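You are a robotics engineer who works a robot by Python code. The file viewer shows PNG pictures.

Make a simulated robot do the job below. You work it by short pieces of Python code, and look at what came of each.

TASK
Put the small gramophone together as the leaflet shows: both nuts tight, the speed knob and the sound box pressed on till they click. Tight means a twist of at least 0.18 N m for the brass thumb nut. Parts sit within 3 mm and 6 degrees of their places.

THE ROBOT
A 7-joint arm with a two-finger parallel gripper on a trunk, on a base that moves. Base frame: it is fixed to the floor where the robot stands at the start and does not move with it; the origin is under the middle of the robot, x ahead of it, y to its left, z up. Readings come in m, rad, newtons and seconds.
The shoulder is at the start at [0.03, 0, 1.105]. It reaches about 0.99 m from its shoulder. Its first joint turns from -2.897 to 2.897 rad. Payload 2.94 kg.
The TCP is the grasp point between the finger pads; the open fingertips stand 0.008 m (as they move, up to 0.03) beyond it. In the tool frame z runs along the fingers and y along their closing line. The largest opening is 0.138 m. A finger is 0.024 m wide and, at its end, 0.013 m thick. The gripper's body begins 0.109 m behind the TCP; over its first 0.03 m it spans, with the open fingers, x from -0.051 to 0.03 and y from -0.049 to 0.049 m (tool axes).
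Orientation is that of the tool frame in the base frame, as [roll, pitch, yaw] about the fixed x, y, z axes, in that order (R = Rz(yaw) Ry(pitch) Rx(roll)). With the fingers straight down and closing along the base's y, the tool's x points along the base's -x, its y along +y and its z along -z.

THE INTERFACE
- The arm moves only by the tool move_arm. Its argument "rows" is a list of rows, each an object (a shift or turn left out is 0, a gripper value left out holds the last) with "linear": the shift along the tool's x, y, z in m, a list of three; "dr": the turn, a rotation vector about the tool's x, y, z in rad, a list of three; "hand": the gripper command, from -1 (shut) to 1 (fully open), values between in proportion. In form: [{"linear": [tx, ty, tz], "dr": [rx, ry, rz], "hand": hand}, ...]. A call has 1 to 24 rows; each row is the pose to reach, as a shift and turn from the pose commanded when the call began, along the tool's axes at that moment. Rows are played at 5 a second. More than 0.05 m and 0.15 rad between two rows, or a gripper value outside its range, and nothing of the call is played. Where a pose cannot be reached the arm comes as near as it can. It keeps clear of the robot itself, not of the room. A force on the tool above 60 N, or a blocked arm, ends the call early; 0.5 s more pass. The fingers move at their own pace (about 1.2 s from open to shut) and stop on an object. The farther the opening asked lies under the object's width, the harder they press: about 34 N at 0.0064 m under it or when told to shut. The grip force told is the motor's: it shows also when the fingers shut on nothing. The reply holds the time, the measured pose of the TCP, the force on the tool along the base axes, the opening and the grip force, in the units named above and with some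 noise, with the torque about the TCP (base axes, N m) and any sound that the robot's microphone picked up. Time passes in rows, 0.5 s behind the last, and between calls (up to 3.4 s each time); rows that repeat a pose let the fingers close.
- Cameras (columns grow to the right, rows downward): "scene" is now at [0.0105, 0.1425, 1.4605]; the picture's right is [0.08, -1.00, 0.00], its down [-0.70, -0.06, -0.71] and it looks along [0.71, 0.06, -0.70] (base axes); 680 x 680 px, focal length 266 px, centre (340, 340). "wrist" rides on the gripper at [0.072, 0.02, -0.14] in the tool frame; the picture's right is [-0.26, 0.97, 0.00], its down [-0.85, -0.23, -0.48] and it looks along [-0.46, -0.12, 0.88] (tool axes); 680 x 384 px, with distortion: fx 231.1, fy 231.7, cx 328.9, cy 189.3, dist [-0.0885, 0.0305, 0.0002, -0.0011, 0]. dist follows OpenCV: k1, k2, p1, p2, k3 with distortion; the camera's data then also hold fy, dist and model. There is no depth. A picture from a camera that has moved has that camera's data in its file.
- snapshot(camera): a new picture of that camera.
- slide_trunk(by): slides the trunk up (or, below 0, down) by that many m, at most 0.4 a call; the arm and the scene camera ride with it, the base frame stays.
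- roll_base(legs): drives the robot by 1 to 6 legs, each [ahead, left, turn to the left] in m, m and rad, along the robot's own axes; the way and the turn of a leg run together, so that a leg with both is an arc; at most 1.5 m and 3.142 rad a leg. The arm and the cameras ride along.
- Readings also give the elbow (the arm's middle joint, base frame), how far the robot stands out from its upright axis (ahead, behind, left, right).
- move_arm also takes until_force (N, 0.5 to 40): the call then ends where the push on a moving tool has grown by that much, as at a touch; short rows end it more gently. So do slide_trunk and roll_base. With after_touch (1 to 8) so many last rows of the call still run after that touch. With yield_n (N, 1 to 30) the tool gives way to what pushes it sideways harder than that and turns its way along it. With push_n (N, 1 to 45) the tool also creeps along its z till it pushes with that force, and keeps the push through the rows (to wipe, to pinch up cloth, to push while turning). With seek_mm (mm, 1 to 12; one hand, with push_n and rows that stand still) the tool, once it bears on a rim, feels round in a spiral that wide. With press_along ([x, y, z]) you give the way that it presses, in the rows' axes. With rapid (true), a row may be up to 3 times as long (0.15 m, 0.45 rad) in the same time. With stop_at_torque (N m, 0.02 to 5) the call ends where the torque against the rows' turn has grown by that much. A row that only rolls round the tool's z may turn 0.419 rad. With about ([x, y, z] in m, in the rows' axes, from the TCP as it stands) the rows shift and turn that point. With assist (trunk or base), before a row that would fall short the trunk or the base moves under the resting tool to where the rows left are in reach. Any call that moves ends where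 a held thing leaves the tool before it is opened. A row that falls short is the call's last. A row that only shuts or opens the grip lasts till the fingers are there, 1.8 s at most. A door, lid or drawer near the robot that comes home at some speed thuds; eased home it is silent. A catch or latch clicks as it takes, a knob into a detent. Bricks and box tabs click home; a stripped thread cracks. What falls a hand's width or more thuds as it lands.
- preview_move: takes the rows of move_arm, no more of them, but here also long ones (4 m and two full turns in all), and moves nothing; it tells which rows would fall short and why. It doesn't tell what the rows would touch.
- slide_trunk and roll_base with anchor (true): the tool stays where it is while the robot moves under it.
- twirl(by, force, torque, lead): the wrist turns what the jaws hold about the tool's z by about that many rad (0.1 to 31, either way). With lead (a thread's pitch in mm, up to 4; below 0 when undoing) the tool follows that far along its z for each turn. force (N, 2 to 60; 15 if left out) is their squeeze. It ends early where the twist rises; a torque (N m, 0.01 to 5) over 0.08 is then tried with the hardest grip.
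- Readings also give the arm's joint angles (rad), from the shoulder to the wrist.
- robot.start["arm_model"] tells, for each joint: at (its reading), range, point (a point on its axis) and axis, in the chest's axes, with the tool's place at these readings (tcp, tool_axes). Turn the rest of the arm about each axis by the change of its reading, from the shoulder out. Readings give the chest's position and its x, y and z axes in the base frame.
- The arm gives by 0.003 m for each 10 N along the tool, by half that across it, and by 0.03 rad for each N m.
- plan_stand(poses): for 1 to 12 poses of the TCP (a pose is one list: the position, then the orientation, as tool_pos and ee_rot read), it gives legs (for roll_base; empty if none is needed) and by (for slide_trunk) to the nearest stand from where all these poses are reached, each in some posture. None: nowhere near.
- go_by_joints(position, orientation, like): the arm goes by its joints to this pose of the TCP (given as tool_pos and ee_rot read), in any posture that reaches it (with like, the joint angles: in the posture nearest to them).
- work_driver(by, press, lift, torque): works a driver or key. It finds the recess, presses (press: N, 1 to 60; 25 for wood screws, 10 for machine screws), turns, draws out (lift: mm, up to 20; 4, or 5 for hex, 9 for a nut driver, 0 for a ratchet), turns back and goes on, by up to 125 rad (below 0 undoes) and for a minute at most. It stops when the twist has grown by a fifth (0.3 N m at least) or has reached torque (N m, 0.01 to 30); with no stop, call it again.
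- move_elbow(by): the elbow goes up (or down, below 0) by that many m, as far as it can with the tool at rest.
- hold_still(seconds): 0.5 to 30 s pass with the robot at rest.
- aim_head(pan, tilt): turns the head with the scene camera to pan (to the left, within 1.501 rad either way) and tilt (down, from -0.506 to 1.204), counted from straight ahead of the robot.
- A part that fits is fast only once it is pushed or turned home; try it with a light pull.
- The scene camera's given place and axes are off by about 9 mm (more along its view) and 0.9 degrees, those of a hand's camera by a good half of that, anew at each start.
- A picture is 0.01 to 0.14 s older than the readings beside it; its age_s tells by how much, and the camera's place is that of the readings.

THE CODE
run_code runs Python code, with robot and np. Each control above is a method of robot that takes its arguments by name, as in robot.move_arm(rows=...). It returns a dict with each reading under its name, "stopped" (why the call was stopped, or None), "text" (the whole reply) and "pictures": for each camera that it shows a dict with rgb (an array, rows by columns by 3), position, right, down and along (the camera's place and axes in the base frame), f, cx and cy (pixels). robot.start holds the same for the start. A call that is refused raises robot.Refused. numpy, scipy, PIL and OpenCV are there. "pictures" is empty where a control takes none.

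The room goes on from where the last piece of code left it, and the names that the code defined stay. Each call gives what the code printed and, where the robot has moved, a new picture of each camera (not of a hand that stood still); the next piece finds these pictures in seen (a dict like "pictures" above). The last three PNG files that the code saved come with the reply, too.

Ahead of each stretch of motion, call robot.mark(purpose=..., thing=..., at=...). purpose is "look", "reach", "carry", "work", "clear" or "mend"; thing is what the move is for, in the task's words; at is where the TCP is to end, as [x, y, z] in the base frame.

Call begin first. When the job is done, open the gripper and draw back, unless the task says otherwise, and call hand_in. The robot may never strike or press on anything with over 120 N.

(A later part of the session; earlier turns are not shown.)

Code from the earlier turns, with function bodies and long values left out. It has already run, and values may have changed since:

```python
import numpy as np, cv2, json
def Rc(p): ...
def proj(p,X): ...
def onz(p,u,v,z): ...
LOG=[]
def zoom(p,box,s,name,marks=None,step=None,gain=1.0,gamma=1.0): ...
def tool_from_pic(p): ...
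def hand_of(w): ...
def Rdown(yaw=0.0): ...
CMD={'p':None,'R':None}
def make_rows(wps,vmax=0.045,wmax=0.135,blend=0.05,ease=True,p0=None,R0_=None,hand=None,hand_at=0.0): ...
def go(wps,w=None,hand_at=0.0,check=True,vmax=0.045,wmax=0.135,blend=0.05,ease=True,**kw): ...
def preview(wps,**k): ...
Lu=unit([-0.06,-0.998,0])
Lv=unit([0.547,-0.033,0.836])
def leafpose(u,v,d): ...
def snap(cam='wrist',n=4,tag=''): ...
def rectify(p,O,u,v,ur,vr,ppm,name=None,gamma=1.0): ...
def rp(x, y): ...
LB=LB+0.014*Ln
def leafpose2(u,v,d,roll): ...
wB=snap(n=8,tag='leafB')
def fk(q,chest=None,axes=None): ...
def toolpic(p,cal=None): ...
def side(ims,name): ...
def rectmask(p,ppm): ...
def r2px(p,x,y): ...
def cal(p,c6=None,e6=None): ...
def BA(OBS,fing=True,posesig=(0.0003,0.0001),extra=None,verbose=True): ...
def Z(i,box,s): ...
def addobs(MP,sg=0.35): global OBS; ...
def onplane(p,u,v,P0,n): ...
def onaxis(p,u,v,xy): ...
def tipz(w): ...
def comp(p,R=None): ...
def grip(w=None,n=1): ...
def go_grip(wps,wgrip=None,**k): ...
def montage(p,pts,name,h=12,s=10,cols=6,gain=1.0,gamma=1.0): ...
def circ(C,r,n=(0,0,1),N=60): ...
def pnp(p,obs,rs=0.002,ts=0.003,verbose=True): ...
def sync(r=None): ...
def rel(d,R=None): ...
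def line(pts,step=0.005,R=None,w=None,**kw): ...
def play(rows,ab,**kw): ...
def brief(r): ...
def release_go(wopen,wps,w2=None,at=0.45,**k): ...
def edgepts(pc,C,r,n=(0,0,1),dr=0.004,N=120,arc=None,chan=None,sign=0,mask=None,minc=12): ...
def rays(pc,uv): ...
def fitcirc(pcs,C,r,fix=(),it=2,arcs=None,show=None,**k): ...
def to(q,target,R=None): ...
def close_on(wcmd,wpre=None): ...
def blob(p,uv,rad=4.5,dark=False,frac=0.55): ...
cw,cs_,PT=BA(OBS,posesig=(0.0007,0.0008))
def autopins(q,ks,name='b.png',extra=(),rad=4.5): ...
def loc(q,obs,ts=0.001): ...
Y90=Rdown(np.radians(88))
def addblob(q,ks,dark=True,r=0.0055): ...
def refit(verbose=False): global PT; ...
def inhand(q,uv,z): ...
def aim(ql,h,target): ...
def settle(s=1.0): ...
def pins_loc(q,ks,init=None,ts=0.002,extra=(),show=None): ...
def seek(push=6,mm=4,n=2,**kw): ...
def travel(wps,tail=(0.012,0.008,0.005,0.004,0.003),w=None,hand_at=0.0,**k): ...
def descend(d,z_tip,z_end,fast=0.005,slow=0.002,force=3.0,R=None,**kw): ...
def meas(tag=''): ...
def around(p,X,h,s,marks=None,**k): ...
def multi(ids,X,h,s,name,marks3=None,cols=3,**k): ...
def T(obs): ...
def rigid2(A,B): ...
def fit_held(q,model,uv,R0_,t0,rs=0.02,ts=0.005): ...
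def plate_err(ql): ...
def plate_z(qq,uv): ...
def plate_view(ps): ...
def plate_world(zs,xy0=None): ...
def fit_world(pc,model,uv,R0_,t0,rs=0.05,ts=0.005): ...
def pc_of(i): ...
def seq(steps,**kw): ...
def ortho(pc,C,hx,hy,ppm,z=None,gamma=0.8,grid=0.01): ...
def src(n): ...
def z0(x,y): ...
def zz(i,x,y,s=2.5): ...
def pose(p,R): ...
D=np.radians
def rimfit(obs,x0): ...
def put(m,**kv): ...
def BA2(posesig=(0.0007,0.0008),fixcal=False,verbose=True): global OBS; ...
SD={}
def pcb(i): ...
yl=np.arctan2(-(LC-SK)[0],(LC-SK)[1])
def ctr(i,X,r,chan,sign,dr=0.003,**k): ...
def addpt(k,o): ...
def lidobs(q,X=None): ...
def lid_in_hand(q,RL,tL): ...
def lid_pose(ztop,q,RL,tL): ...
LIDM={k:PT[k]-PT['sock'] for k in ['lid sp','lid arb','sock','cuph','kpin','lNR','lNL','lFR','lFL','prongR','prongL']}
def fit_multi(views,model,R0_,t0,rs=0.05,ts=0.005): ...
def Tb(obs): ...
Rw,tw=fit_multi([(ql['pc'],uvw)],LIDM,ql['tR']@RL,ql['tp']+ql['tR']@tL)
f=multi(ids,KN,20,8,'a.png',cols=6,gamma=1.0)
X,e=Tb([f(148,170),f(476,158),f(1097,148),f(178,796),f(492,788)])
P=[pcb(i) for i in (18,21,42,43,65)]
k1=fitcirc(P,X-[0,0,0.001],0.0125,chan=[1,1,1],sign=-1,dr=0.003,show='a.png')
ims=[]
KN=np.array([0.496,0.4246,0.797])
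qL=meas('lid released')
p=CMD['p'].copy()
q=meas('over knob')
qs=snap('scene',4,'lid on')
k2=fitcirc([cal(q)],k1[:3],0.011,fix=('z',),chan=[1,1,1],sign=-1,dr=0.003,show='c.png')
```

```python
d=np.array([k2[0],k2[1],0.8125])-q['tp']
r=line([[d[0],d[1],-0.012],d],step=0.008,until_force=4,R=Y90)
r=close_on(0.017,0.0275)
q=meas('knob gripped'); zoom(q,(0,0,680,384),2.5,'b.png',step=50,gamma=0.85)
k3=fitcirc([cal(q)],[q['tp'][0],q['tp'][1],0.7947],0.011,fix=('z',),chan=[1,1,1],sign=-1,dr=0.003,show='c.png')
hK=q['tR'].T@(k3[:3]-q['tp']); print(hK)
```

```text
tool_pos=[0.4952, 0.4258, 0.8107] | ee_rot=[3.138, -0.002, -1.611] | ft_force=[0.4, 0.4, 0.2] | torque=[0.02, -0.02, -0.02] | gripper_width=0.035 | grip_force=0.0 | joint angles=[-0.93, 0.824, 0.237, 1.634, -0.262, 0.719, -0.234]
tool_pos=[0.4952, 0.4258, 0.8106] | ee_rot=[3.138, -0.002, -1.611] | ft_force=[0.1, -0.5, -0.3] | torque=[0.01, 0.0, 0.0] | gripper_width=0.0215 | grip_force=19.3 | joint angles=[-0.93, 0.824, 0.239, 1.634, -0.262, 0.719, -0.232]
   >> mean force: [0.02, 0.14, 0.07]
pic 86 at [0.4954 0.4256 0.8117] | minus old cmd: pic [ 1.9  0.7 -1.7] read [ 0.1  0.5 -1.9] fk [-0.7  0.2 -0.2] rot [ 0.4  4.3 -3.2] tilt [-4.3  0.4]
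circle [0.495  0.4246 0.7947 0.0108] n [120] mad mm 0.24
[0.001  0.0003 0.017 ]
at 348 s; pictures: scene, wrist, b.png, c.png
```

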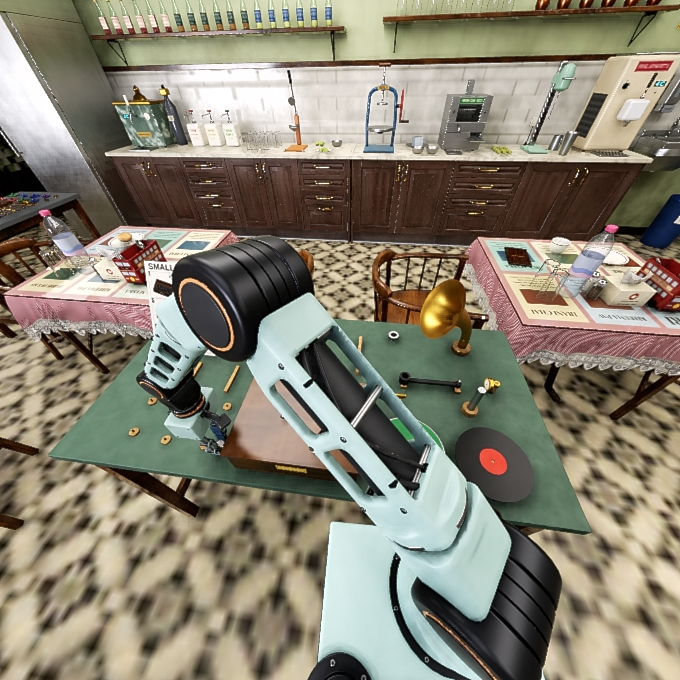

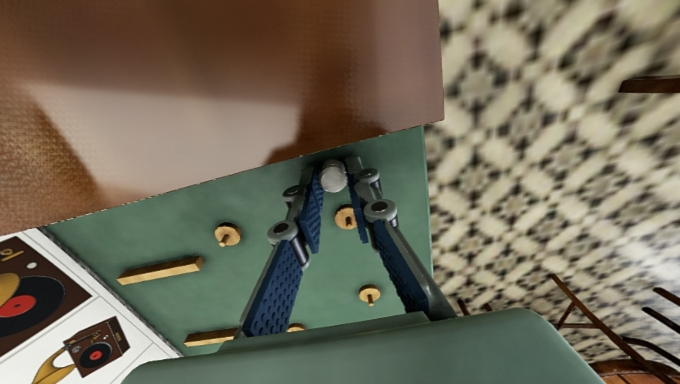

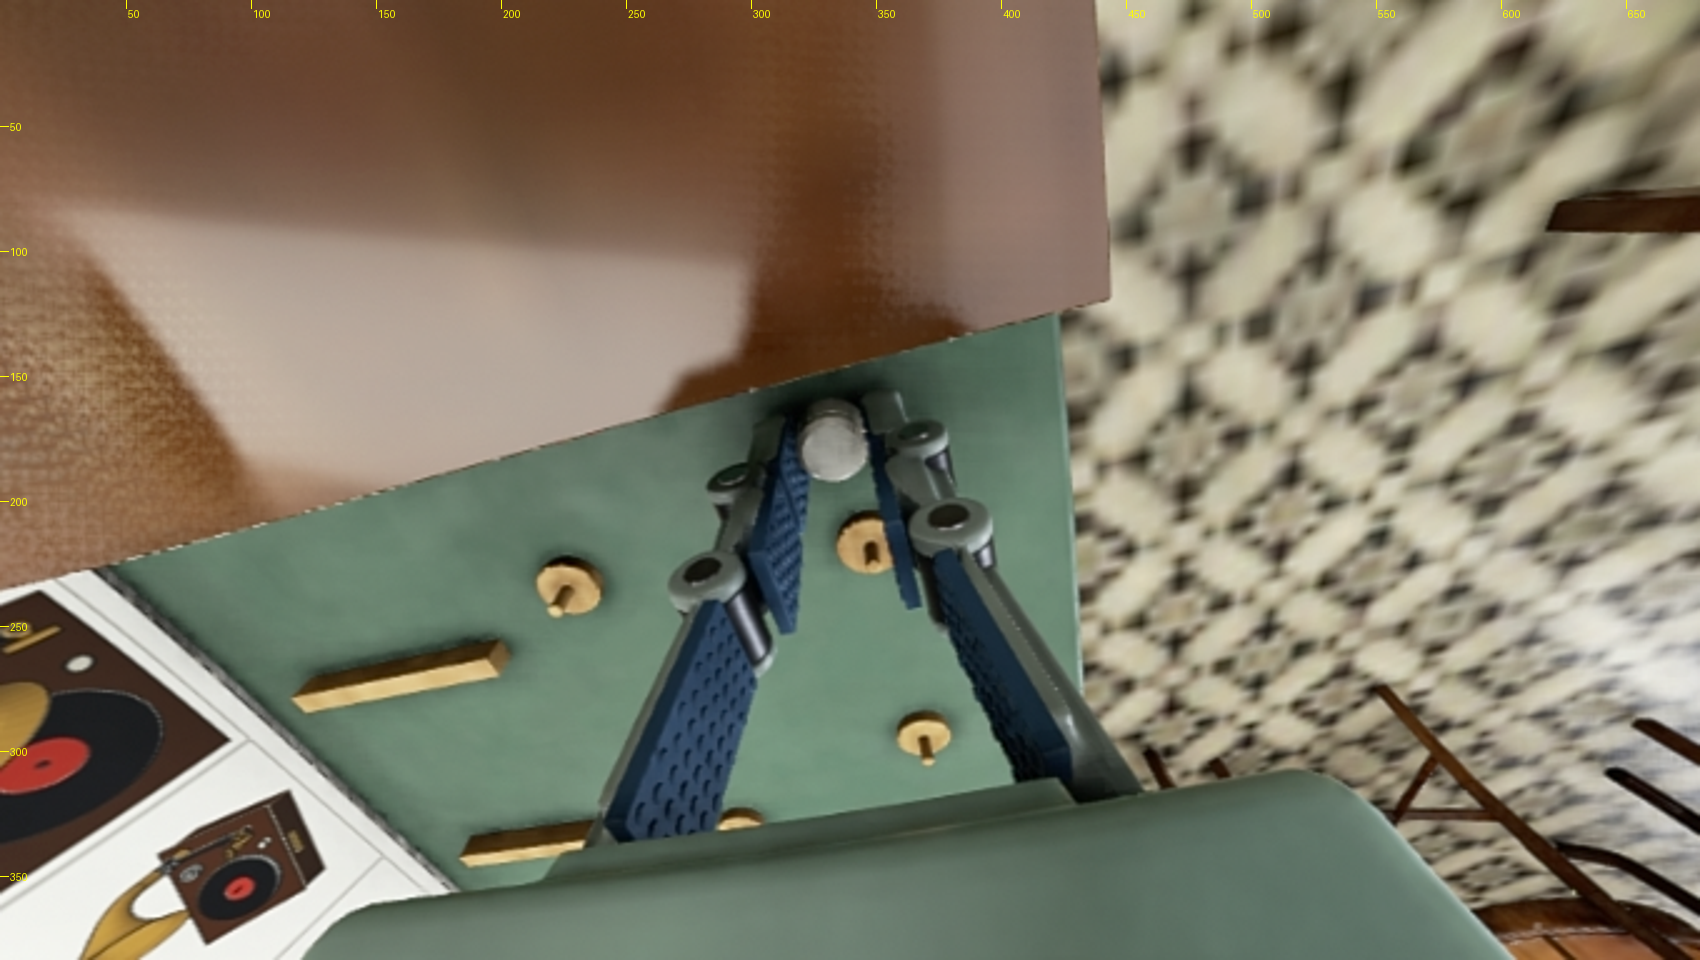

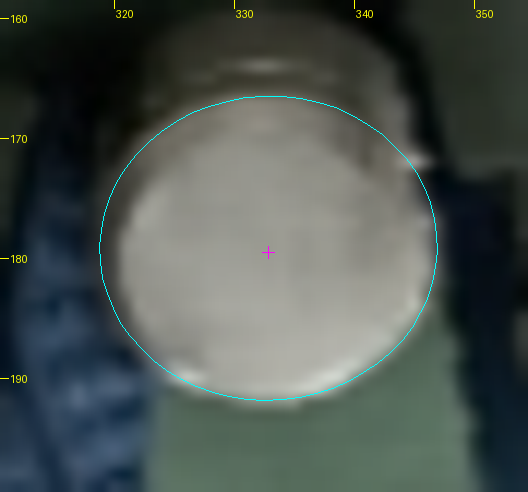

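```python
LW={k:Rw@LIDM[k]+tw for k in LIDM}
KP=np.array([0.4645,0.1696,0.8812]); hK=np.array([0.0007,0.0001,0.017])
robot.mark(purpose='carry',thing='speed knob',at=[KP[0],KP[1],0.906])
p=CMD['p'].copy(); hov=KP*[1,1,0]-(Y90@hK)*[1,1,0]+[0,0,0.947]
r=travel([(p+[0,0,0.04],Y90,0.01),(p+[-0.002,-0.003,0.15],Y90,0.04),(hov+[0.002,0.015,0.028],Y90,0.02),(hov,Y90)],tail=(0.007,0.005,0.003))
q=meas('knob hover'); zoom(q,(0,0,680,384),2.5,'b.png',step=50,gamma=0.85)
W=dict(LW)
for k in ('ring','apin','cup','spt','arb','tt'): W[k]=PT[k]
m87=montage(q,W,'a.png',h=15,s=10,gamma=0.8); zoom(q,(300,130,370,200),14,'c.png',step=10)
```

```text
tool_pos=[0.4657, 0.1724, 0.9479] | ee_rot=[3.139, -0.002, -1.61] | ft_force=[-0.1, 0.8, -1.2] | torque=[0.01, 0.07, 0.0] | gripper_width=0.0215 | grip_force=19.3 | joint angles=[0.056, 0.08, 0.897, 2.381, -0.098, 0.716, -0.614]
pic 87 at [0.4656 0.1712 0.9471] | minus old cmd: pic [ 3.   1.2 -0.8] read [1.1 2.1 0.9] fk [0.4 0.7 0.5] rot [-1.8  2.4 -3.3] tilt [-2.4 -1.8]
at 351 s; pictures: scene, wrist, b.png, a.png, c.png
```

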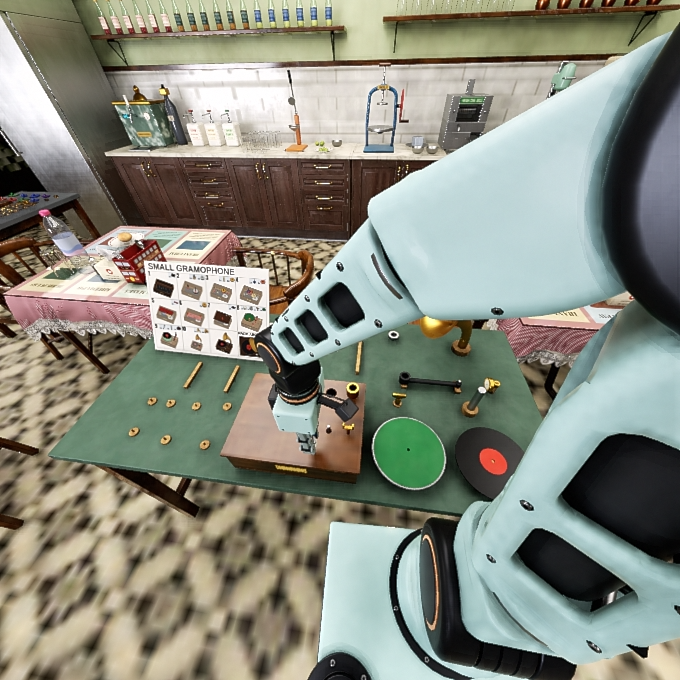

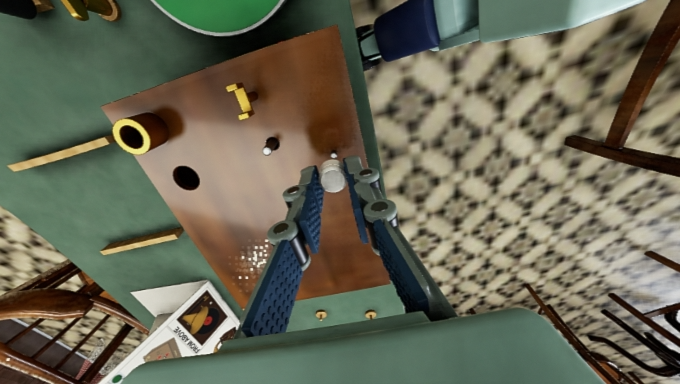

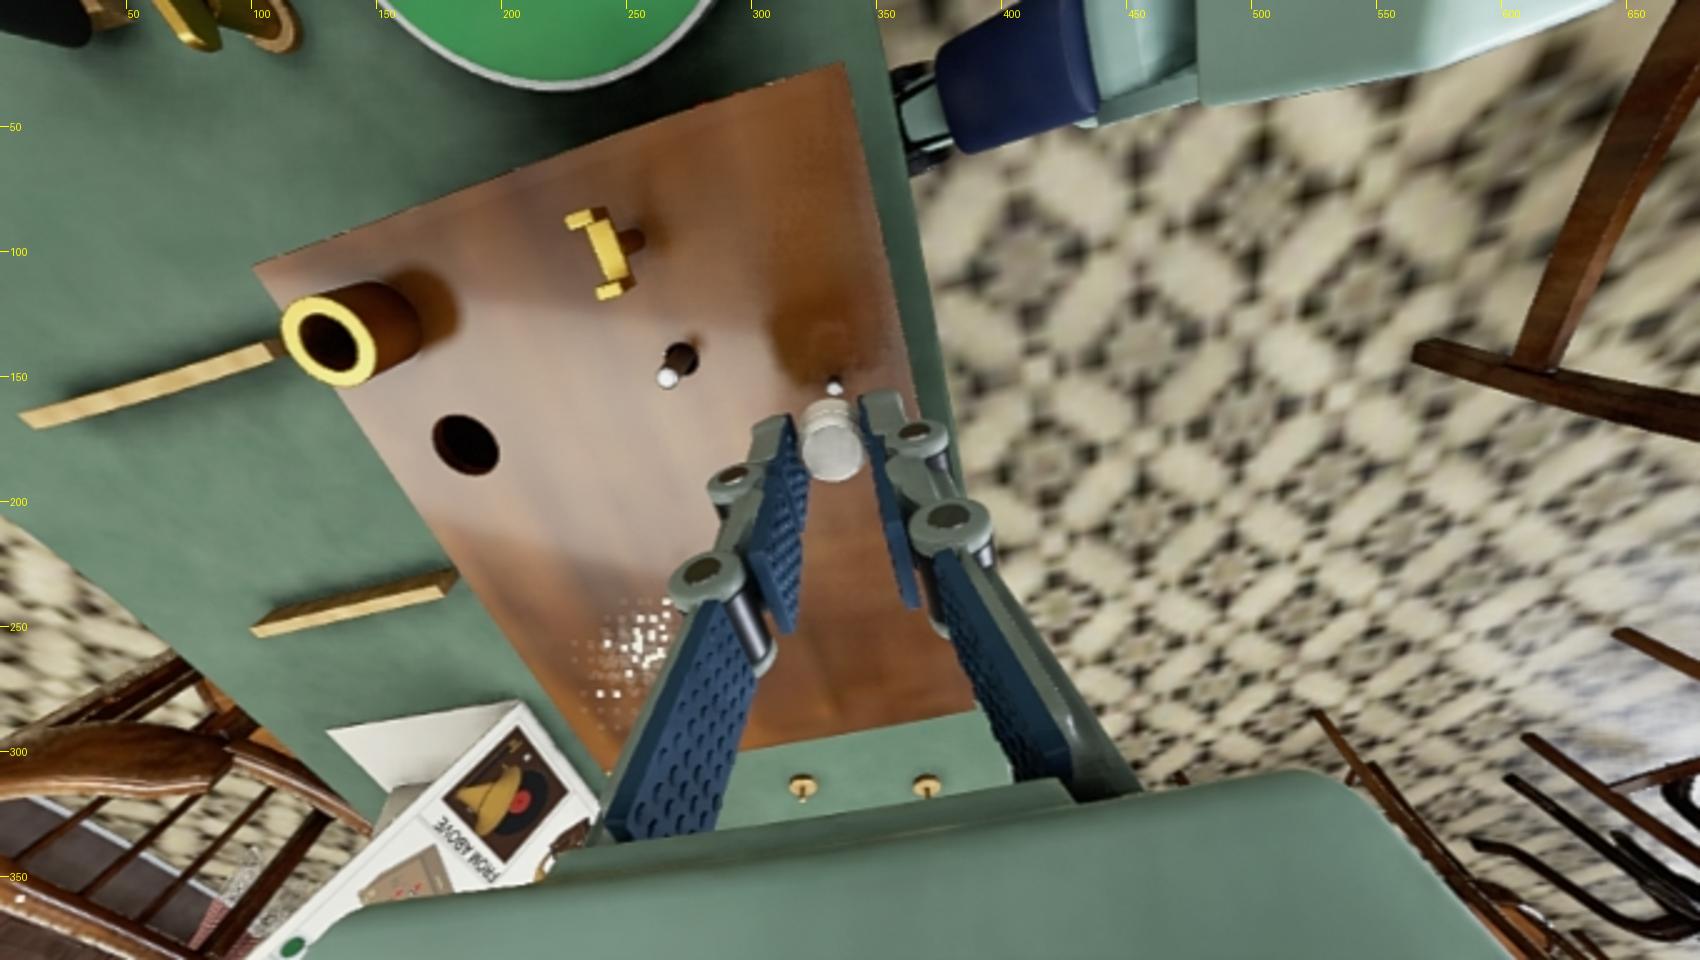

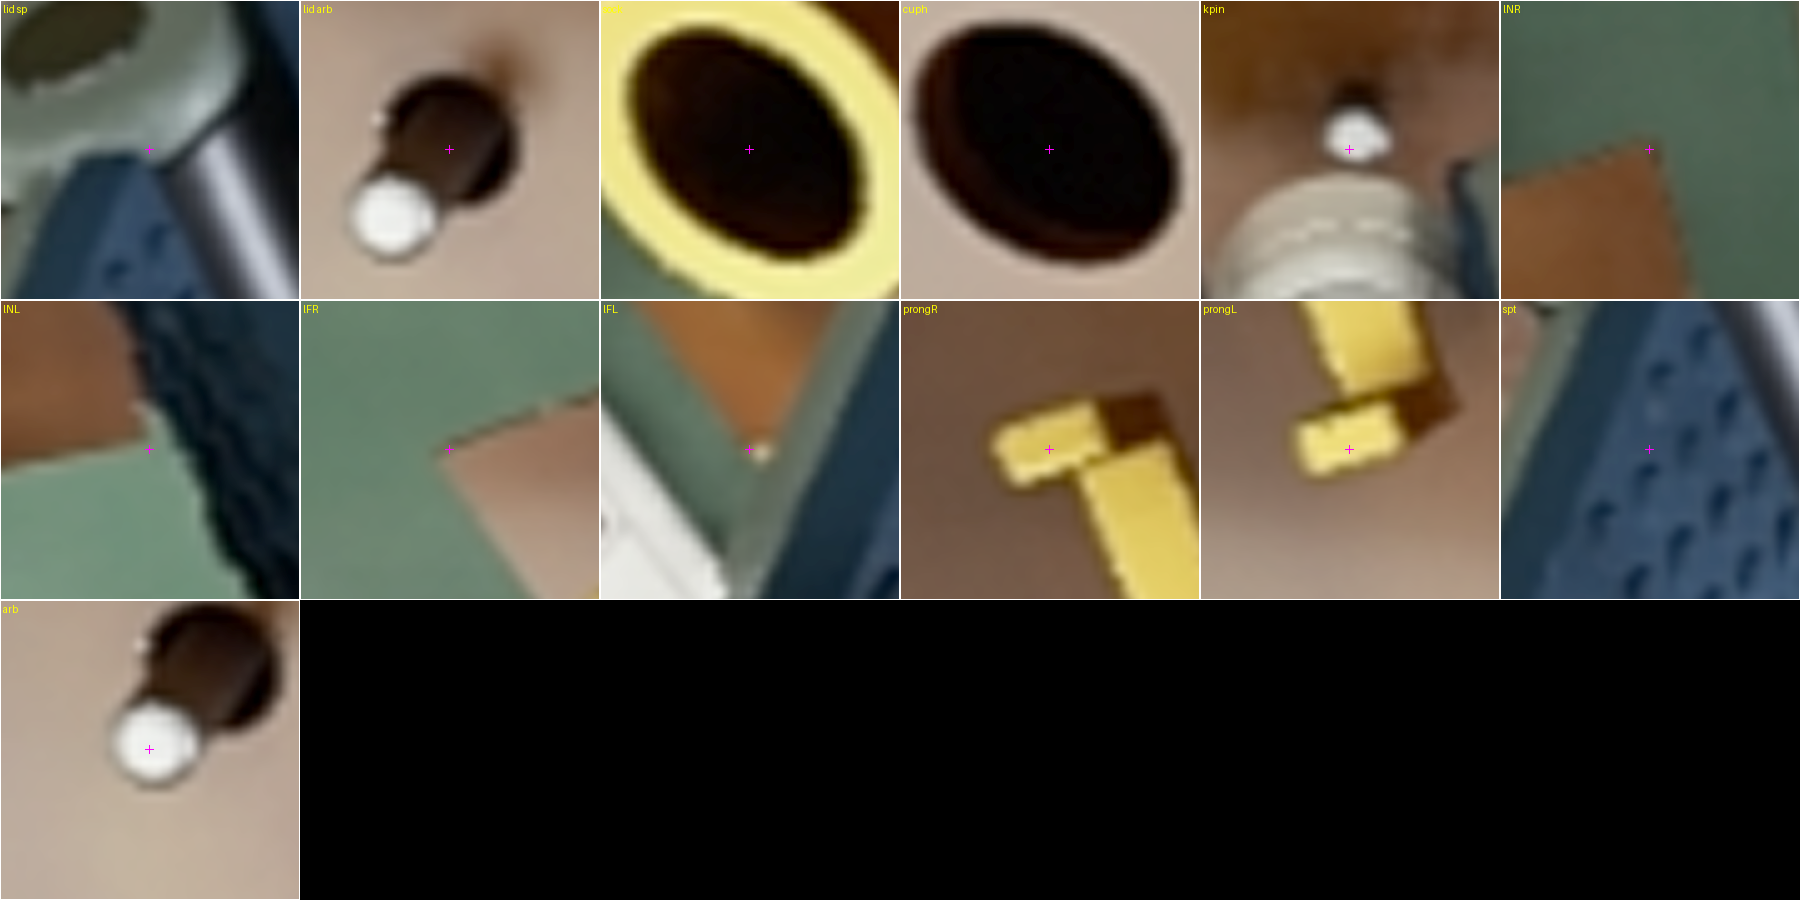

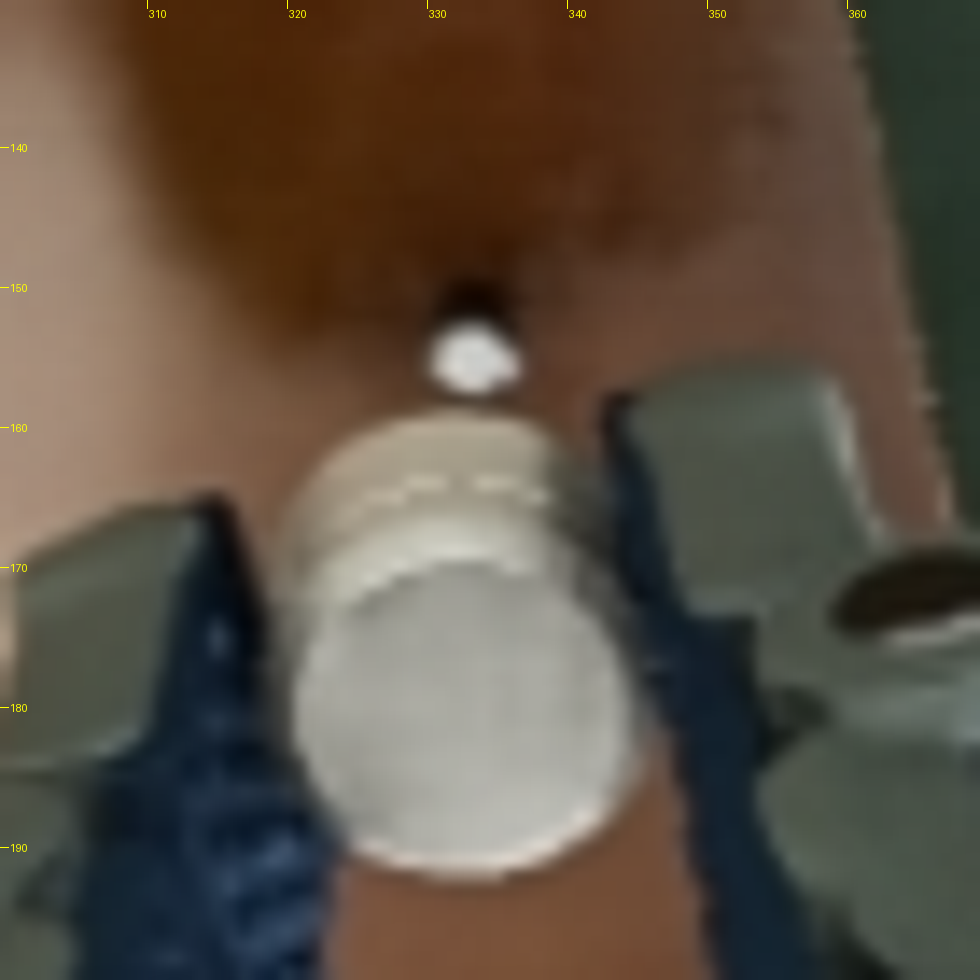

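```python
uv87={'sock':ctr(87,LW['sock'],0.0102,[1,1,0],1,dr=0.004)[0][1:],'cuph':ctr(87,LW['cuph'],0.0143,[1,0,0],1,dr=0.004)[0][1:],'kpin':m87('kpin',1356,136)[1:],'lNR':m87('lNR',1656,141)[1:],'lNL':m87('lNL',149,438)[1:],'lFR':m87('lFR',436,457)[1:],'prongR':m87('prongR',1051,443)[1:],'prongL':m87('prongL',1349,438)[1:],'lid arb':m87('lid arb',450,141)[1:]}
W=dict(LW)
for k in ('ring','apin','cup','spt','arb'): W[k]=PT[k]
m83=montage(LOG[83],W,'a.png',h=15,s=10,gamma=0.8)
m85=montage(LOG[85],{k:W[k] for k in ('kpin','spt','lNL','lNR','lFL','cup','ring','apin')},'b.png',h=7,s=20,gamma=0.8,cols=7)
tpc=cal(toolpic(q))
mk=[proj(tpc,circ([0.0007,0.0001,z_],r_)) for z_,r_ in ((0.0332,0.011),(0.0147,0.0092),(0.017,0.011))]
zoom(q,(310,145,355,200),20,'c.png',marks=mk,step=10)
```

```text
at 351 s; pictures: a.png, b.png, c.png
```

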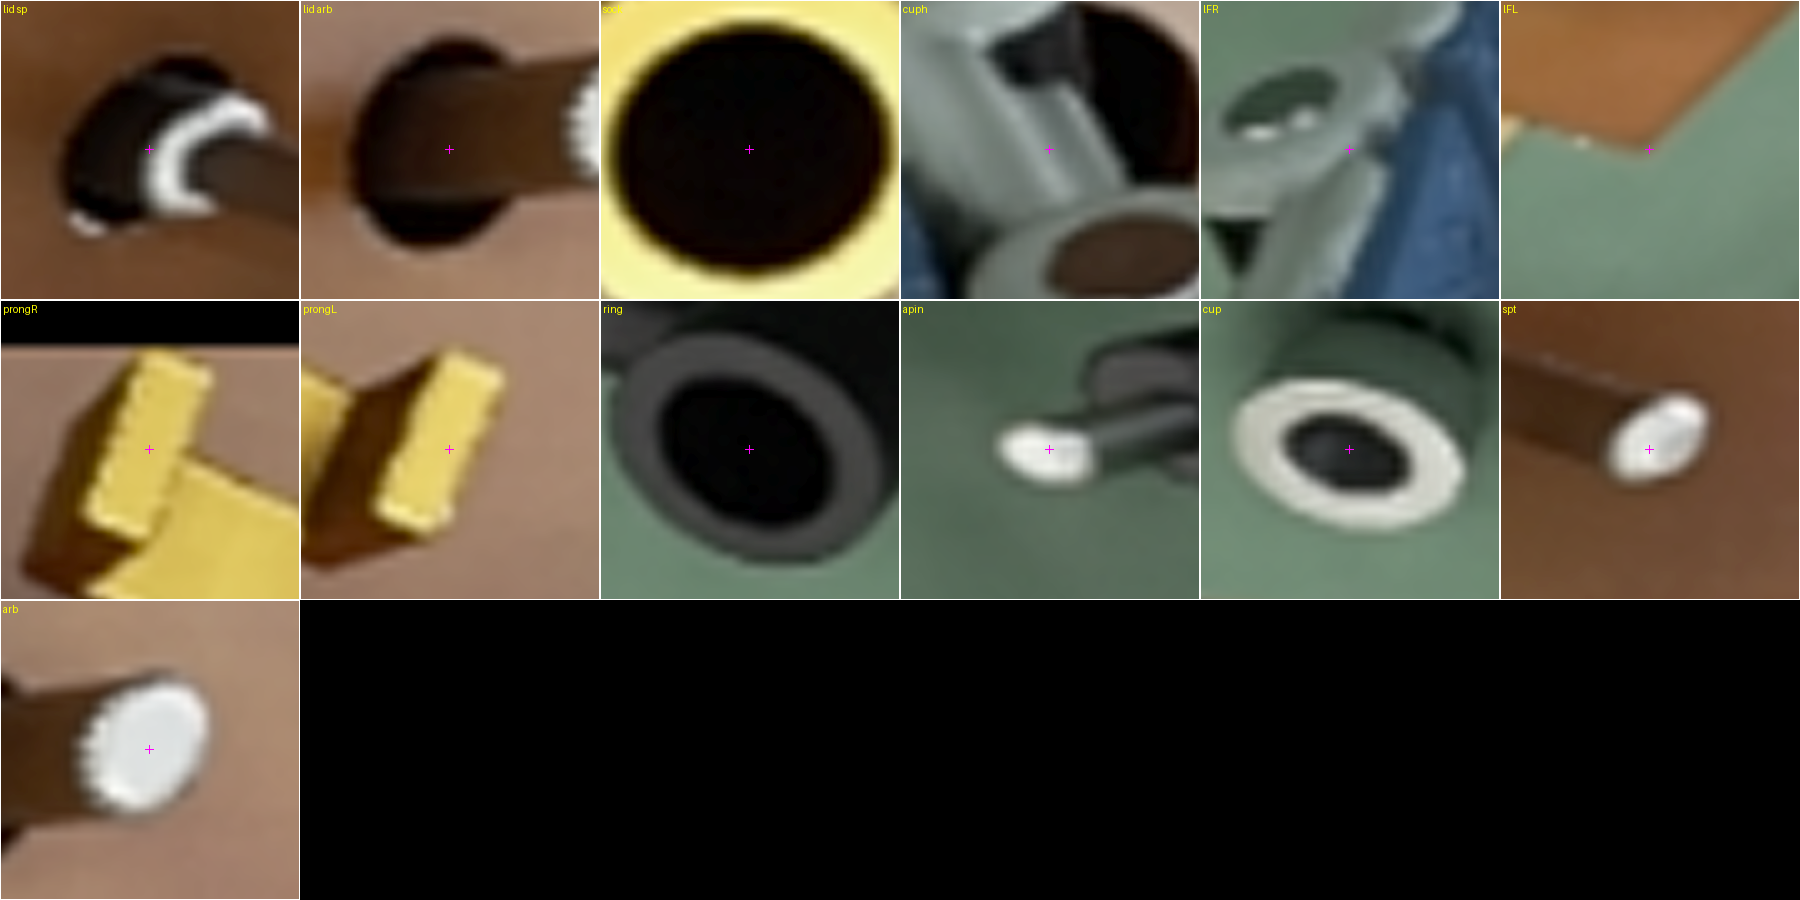

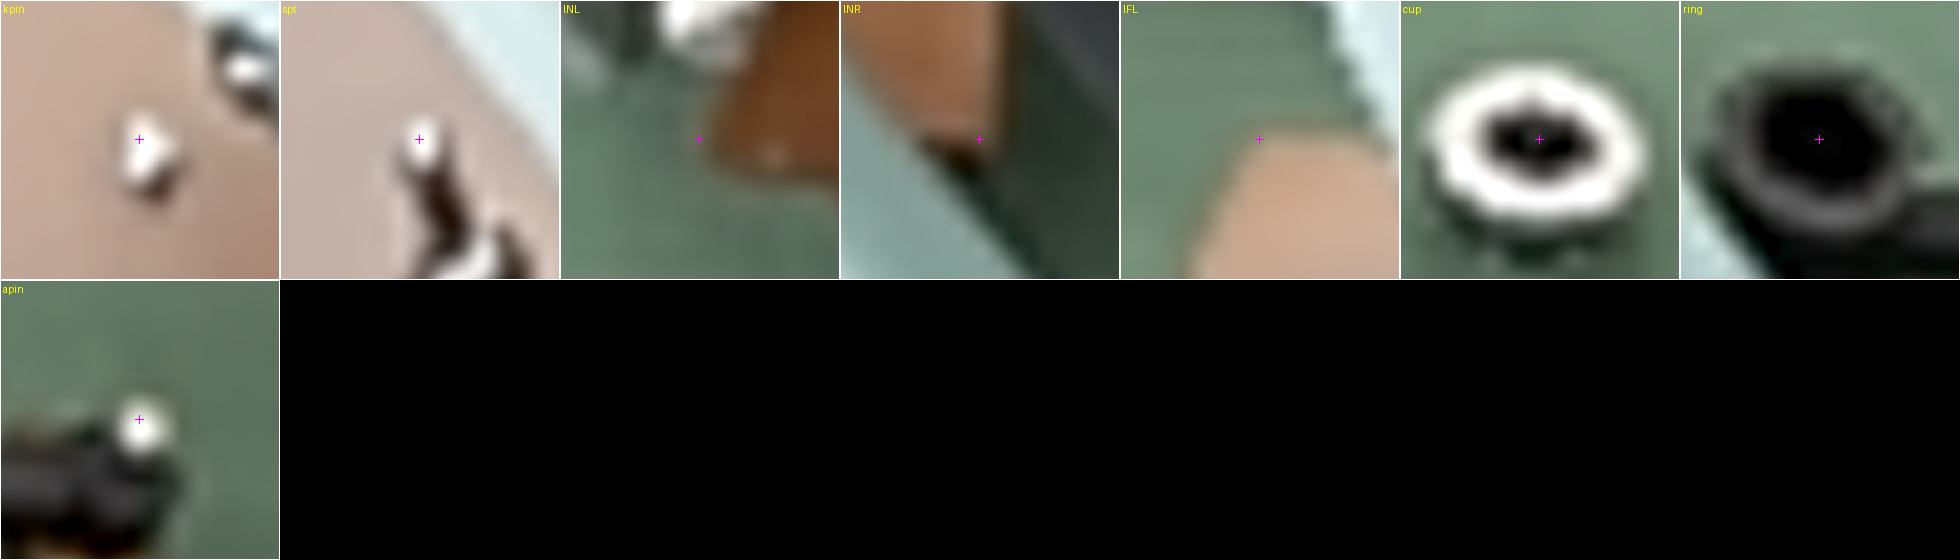

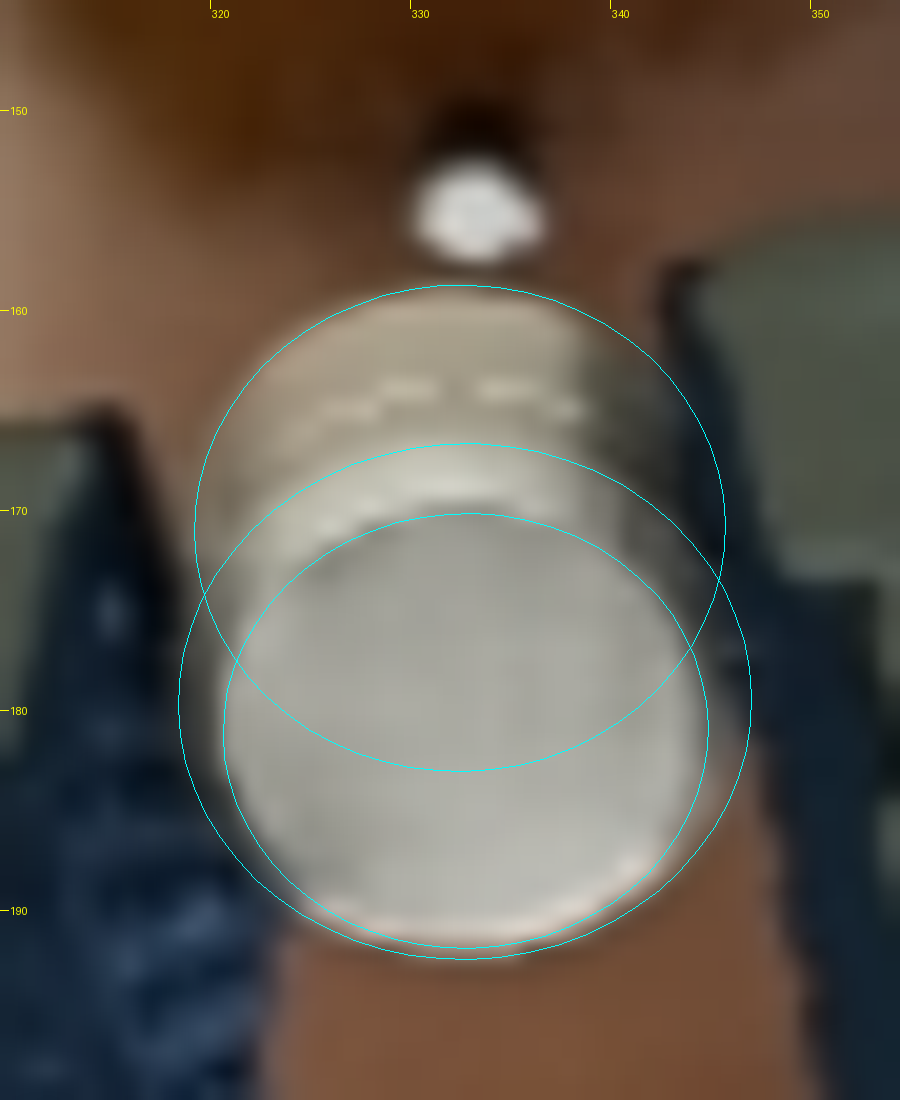

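```python
for k,xy in dict(ring=(747,452),apin=(1045,455),cup=(1347,454),spt=(1658,437),arb=(146,747)).items(): addpt(k,m83(k,*xy))
uv83={k:m83(k,*xy)[1:] for k,xy in {'lid sp':(148,143),'lid arb':(442,142),'sock':(750,148),'lFL':(1646,157),'prongR':(147,444),'prongL':(441,441)}.items()}
addpt('arb',m87('arb',153,742))
for k,xy in dict(spt=(422,142),cup=(1537,142),ring=(1820,142),apin=(141,427)).items(): addpt(k,m85(k,*xy))
for k in uv83: addpt('F '+k,(83,*uv83[k]))
for k in uv87: addpt('F '+k,(87,*uv87[k]))
addpt('F kpin',m85('kpin',142,148)); addpt('F lNL',zz(84,1030,266)); addpt('F lNL',zz(86,1112,298)); addpt('F lFL',zz(84,131,515))
BA2(verbose=83)
FK=[k for k in LIDM if 'F '+k in PT]
for k in FK: print(k,np.round(PT['F '+k],4),np.round(SD['F '+k]*1e3,1),np.round((PT['F '+k]-LW[k])*1e3,1))
ks=['sock','lid arb','prongR','prongL','lNL','lFL']
th,R2,t2,res=rigid2([PT[k] for k in ks],[PT['F '+k] for k in ks]); print(np.degrees(th),res)
LW={k:np.r_[R2@PT[k][:2]+t2,PT[k][2]-0.8078+0.8725] for k in LIDM}
for k in LW: print(k,np.round(LW[k],4))
ql=loc(q,[(LW[k],*uv87[k]) for k in uv87]+[(PT['arb'],*m87('arb',153,742)[1:])])
for z_ in (0.880,0.8812,0.8825): print(z_,onz(ql['pc'],*uv87['kpin'],z_))
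```

```text
cal change [ 0.1   0.02 -0.05 -0.04  0.02 -0.05  0.38  0.13 -0.3  -0.13  0.26 -0.16]
83 10 rms 0.2 worst spt 0.7 [ 0.3 -0.2  0.7  0.2  0.   0.3]
84 2 rms 0.04 worst F lNL 0.1 [ 0.  -0.1 -0.1 -0.7 -0.4 -0.4]
85 5 rms 0.11 worst apin 0.3 [ 0.1 -0.  -0.1 -0.  -0.2 -0. ]
86 1 rms 0.03 worst F lNL 0.0 [-0.  -0.1  0.  -0.7  0.6  0.5]
87 7 rms 0.12 worst F lNL 0.3 [-0.1  0.1 -0.   0.   0.5 -0.4]
lid arb [0.5174 0.1426 0.8728] [0.3 0.4 0.9] [-0.2 -0.5 -0.1]
sock [0.6231 0.0924 0.9017] [0.8 0.3 1.3] [-0.8 -0.1  1.4]
kpin [0.4637 0.169  0.882 ] [0.6 1.1 3.1] [-0.8 -0.6 -0.1]
lNL [0.4419 0.3766 0.8731] [0.5 0.7 1.1] [-0.7  0.5 -1.2]
lFL [0.6711 0.367  0.8736] [0.6 0.7 0.7] [ 1.7  1.7 -0.9]
prongR [0.5156 0.0864 0.9135] [0.3 0.3 0.8] [-0.  -0.   0.2]
prongL [0.5164 0.1074 0.9137] [0.3 0.3 0.8] [-0.1 -0.4  0.1]
-0.11925743700606813 [[ 0.76  0.25]
 [ 0.22  0.59]
 [-0.12  0.26]
 [-0.1   0.67]
 [ 0.81 -0.25]
 [-1.56 -1.52]]
lid sp [0.5477 0.2581 0.8724]
lid arb [0.5177 0.1432 0.8724]
sock [0.6239 0.0927 0.9005]
cuph [0.622  0.1489 0.8725]
kpin [0.4645 0.1698 0.8812]
lNR [0.4303 0.0681 0.8725]
lNL [0.4427 0.3763 0.8728]
lFR [0.6569 0.0586 0.8734]
lFL [0.6695 0.3655 0.8744]
prongR [0.5155 0.0867 0.9129]
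prongL [0.5163 0.1081 0.9131]
pnp tool [0.466  0.1719 0.9467] tilt [-2.6 -1.4] vs reported [ 0.42  0.71 -0.42] rms px 0.39
0.88 [0.4641 0.1698 0.88  ]
0.8812 [0.464  0.1694 0.8812]
0.8825 [0.4639 0.1689 0.8825]
at 351 s; pictures: none, as the robot has not moved
```

```python
hK=np.array([0.0008,0.0,0.0332])
def anchor(pc,uv,Z): return {k:onz(pc,*uv[k],Z[k][2]) for k in uv}
uvA=dict(uv87); uvA['arb']=m87('arb',153,742)[1:]; ZZ=dict(LW); ZZ['arb']=PT['arb']
AN=anchor(ql['pc'],uvA,ZZ)
d=aim(ql,hK,AN['kpin']); dz=0.9166-ql['tp'][2]
r=seq([([d[0]*f,d[1]*f,dz*g],[0,0,0],None) for f,g in [(0.5,0.1),(1,0.25),(1,0.45),(1,0.65),(1,0.8),(1,0.92),(1,1)]],until_force=3)
q=meas('knob at tip')
m88=montage(q,AN,'a.png',h=15,s=10,gamma=0.8)
```

```text
part at [0.4659 0.171  0.9135] shift mm [-1.89 -1.66]
tool_pos=[0.4622, 0.1702, 0.9168] | ee_rot=[3.139, -0.002, -1.61] | ft_force=[0.3, 0.3, -0.7] | torque=[0.01, 0.0, 0.04] | gripper_width=0.0215 | grip_force=19.0 | joint angles=[-0.009, 0.178, 0.857, 2.421, -0.234, 0.618, -0.478]
pic 88 at [0.4629 0.1697 0.9168] | minus old cmd: pic [-0.  -0.2 -0.8] read [-1.5  0.7 -0.2] fk [-2.3  0.4 -0. ] rot [-0.6  0.7 -1.4] tilt [-1.4 -1.1]
at 353 s; pictures: scene, wrist, a.png
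```

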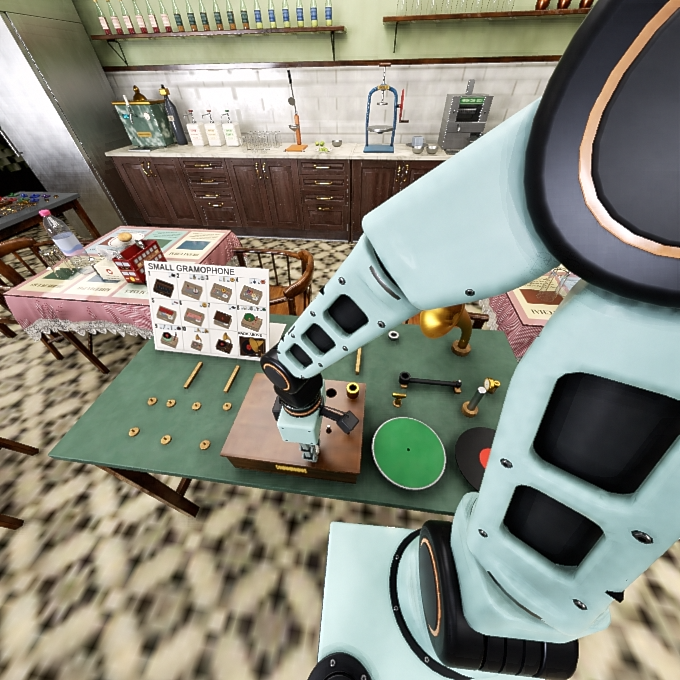

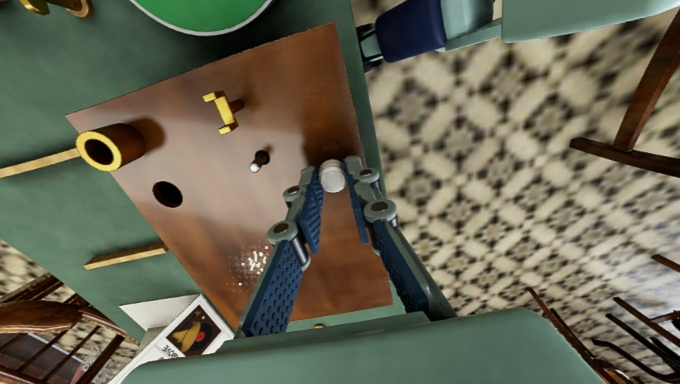

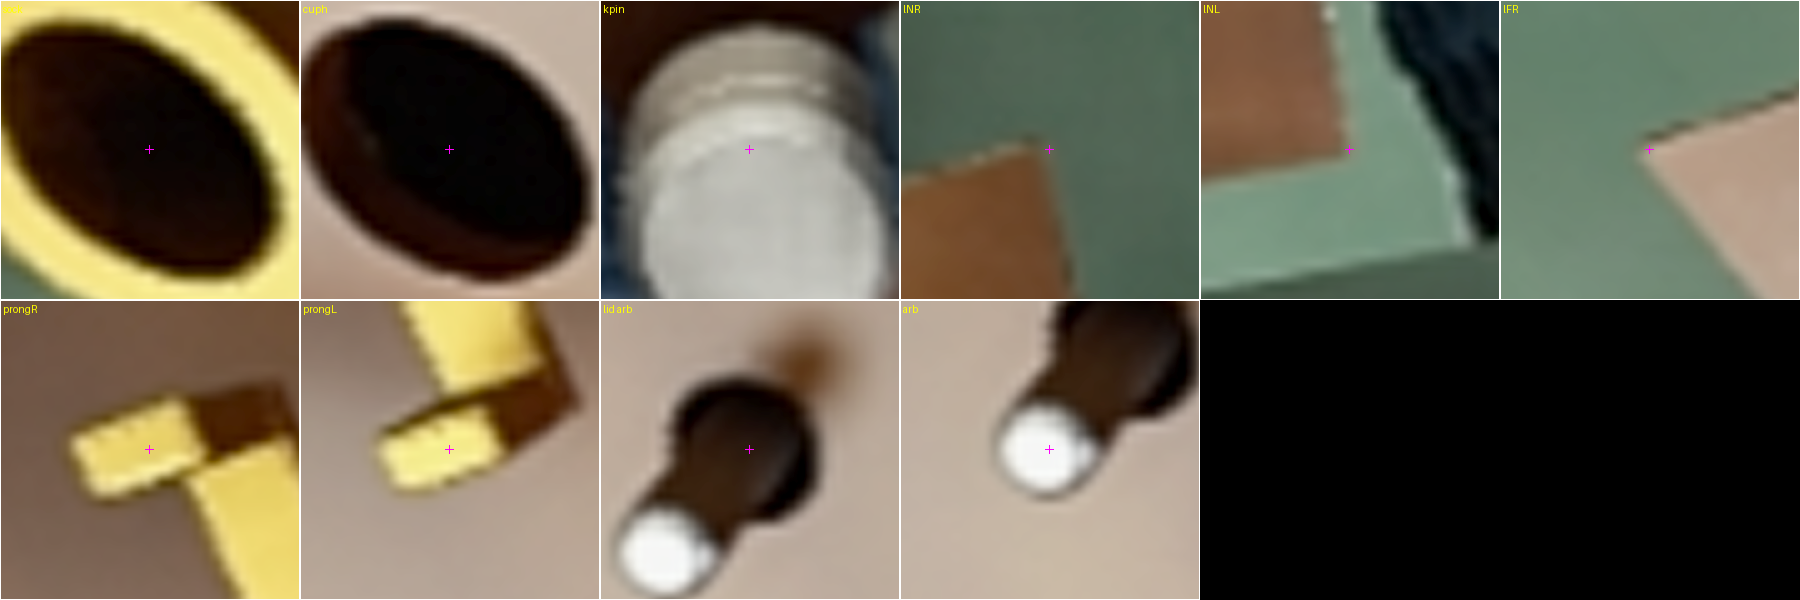

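```python
uv88={k:m88(k,*xy)[1:] for k,xy in {'lNR':(1045,143),'lNL':(1351,156),'lFR':(1635,151),'prongR':(139,448),'prongL':(441,448),'arb':(1043,450),'lid arb':(743,448)}.items()}
uv88['sock']=ctr(88,AN['sock'],0.0102,[1,1,0],1,dr=0.004)[0][1:];uv88['cuph']=ctr(88,AN['cuph'],0.0143,[1,0,0],1,dr=0.004)[0][1:]
ql=loc(q,[(AN[k],*uv88[k]) for k in uv88]); d=aim(ql,hK,AN['kpin'])
```

```text
pnp tool [0.4627 0.17   0.916 ] tilt [-1.5 -1.3] vs reported [-0.14  0.29 -0.75] rms px 0.13
part at [0.4626 0.1691 0.8828] shift mm [1.37 0.22]
at 353 s; pictures: none, as the robot has not moved
```

```python
robot.mark(purpose='work',thing='speed knob',at=[0.464,0.170,0.906])
r=seq([([d[0]+0.0002,d[1],z],[0,0,0],None) for z in (-0.0003,-0.001,-0.002,-0.003,-0.004,-0.005,-0.006,-0.007,-0.008,-0.009,-0.010,-0.011)],until_force=4)
q=meas('knob on pin')
m89=montage(q,AN,'a.png',h=15,s=10,gamma=0.8)
```

```text
tool_pos=[0.4633, 0.1703, 0.9059] | ee_rot=[3.139, -0.002, -1.61] | ft_force=[0.3, 0.3, 2.4] | torque=[0.01, 0.0, 0.01] | gripper_width=0.0215 | grip_force=19.7 | joint angles=[-0.04, 0.218, 0.827, 2.426, -0.291, 0.588, -0.428]
pic 89 at [0.464  0.1699 0.9059] | minus old cmd: pic [ 0.6 -0.6  0.2] read [-1.1  0.4  0.1] fk [-1.3 -0.   0.3] rot [-1.4  3.1 -2.3] tilt [-4.1 -2.1]
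at 356 s; pictures: scene, wrist, a.png
```

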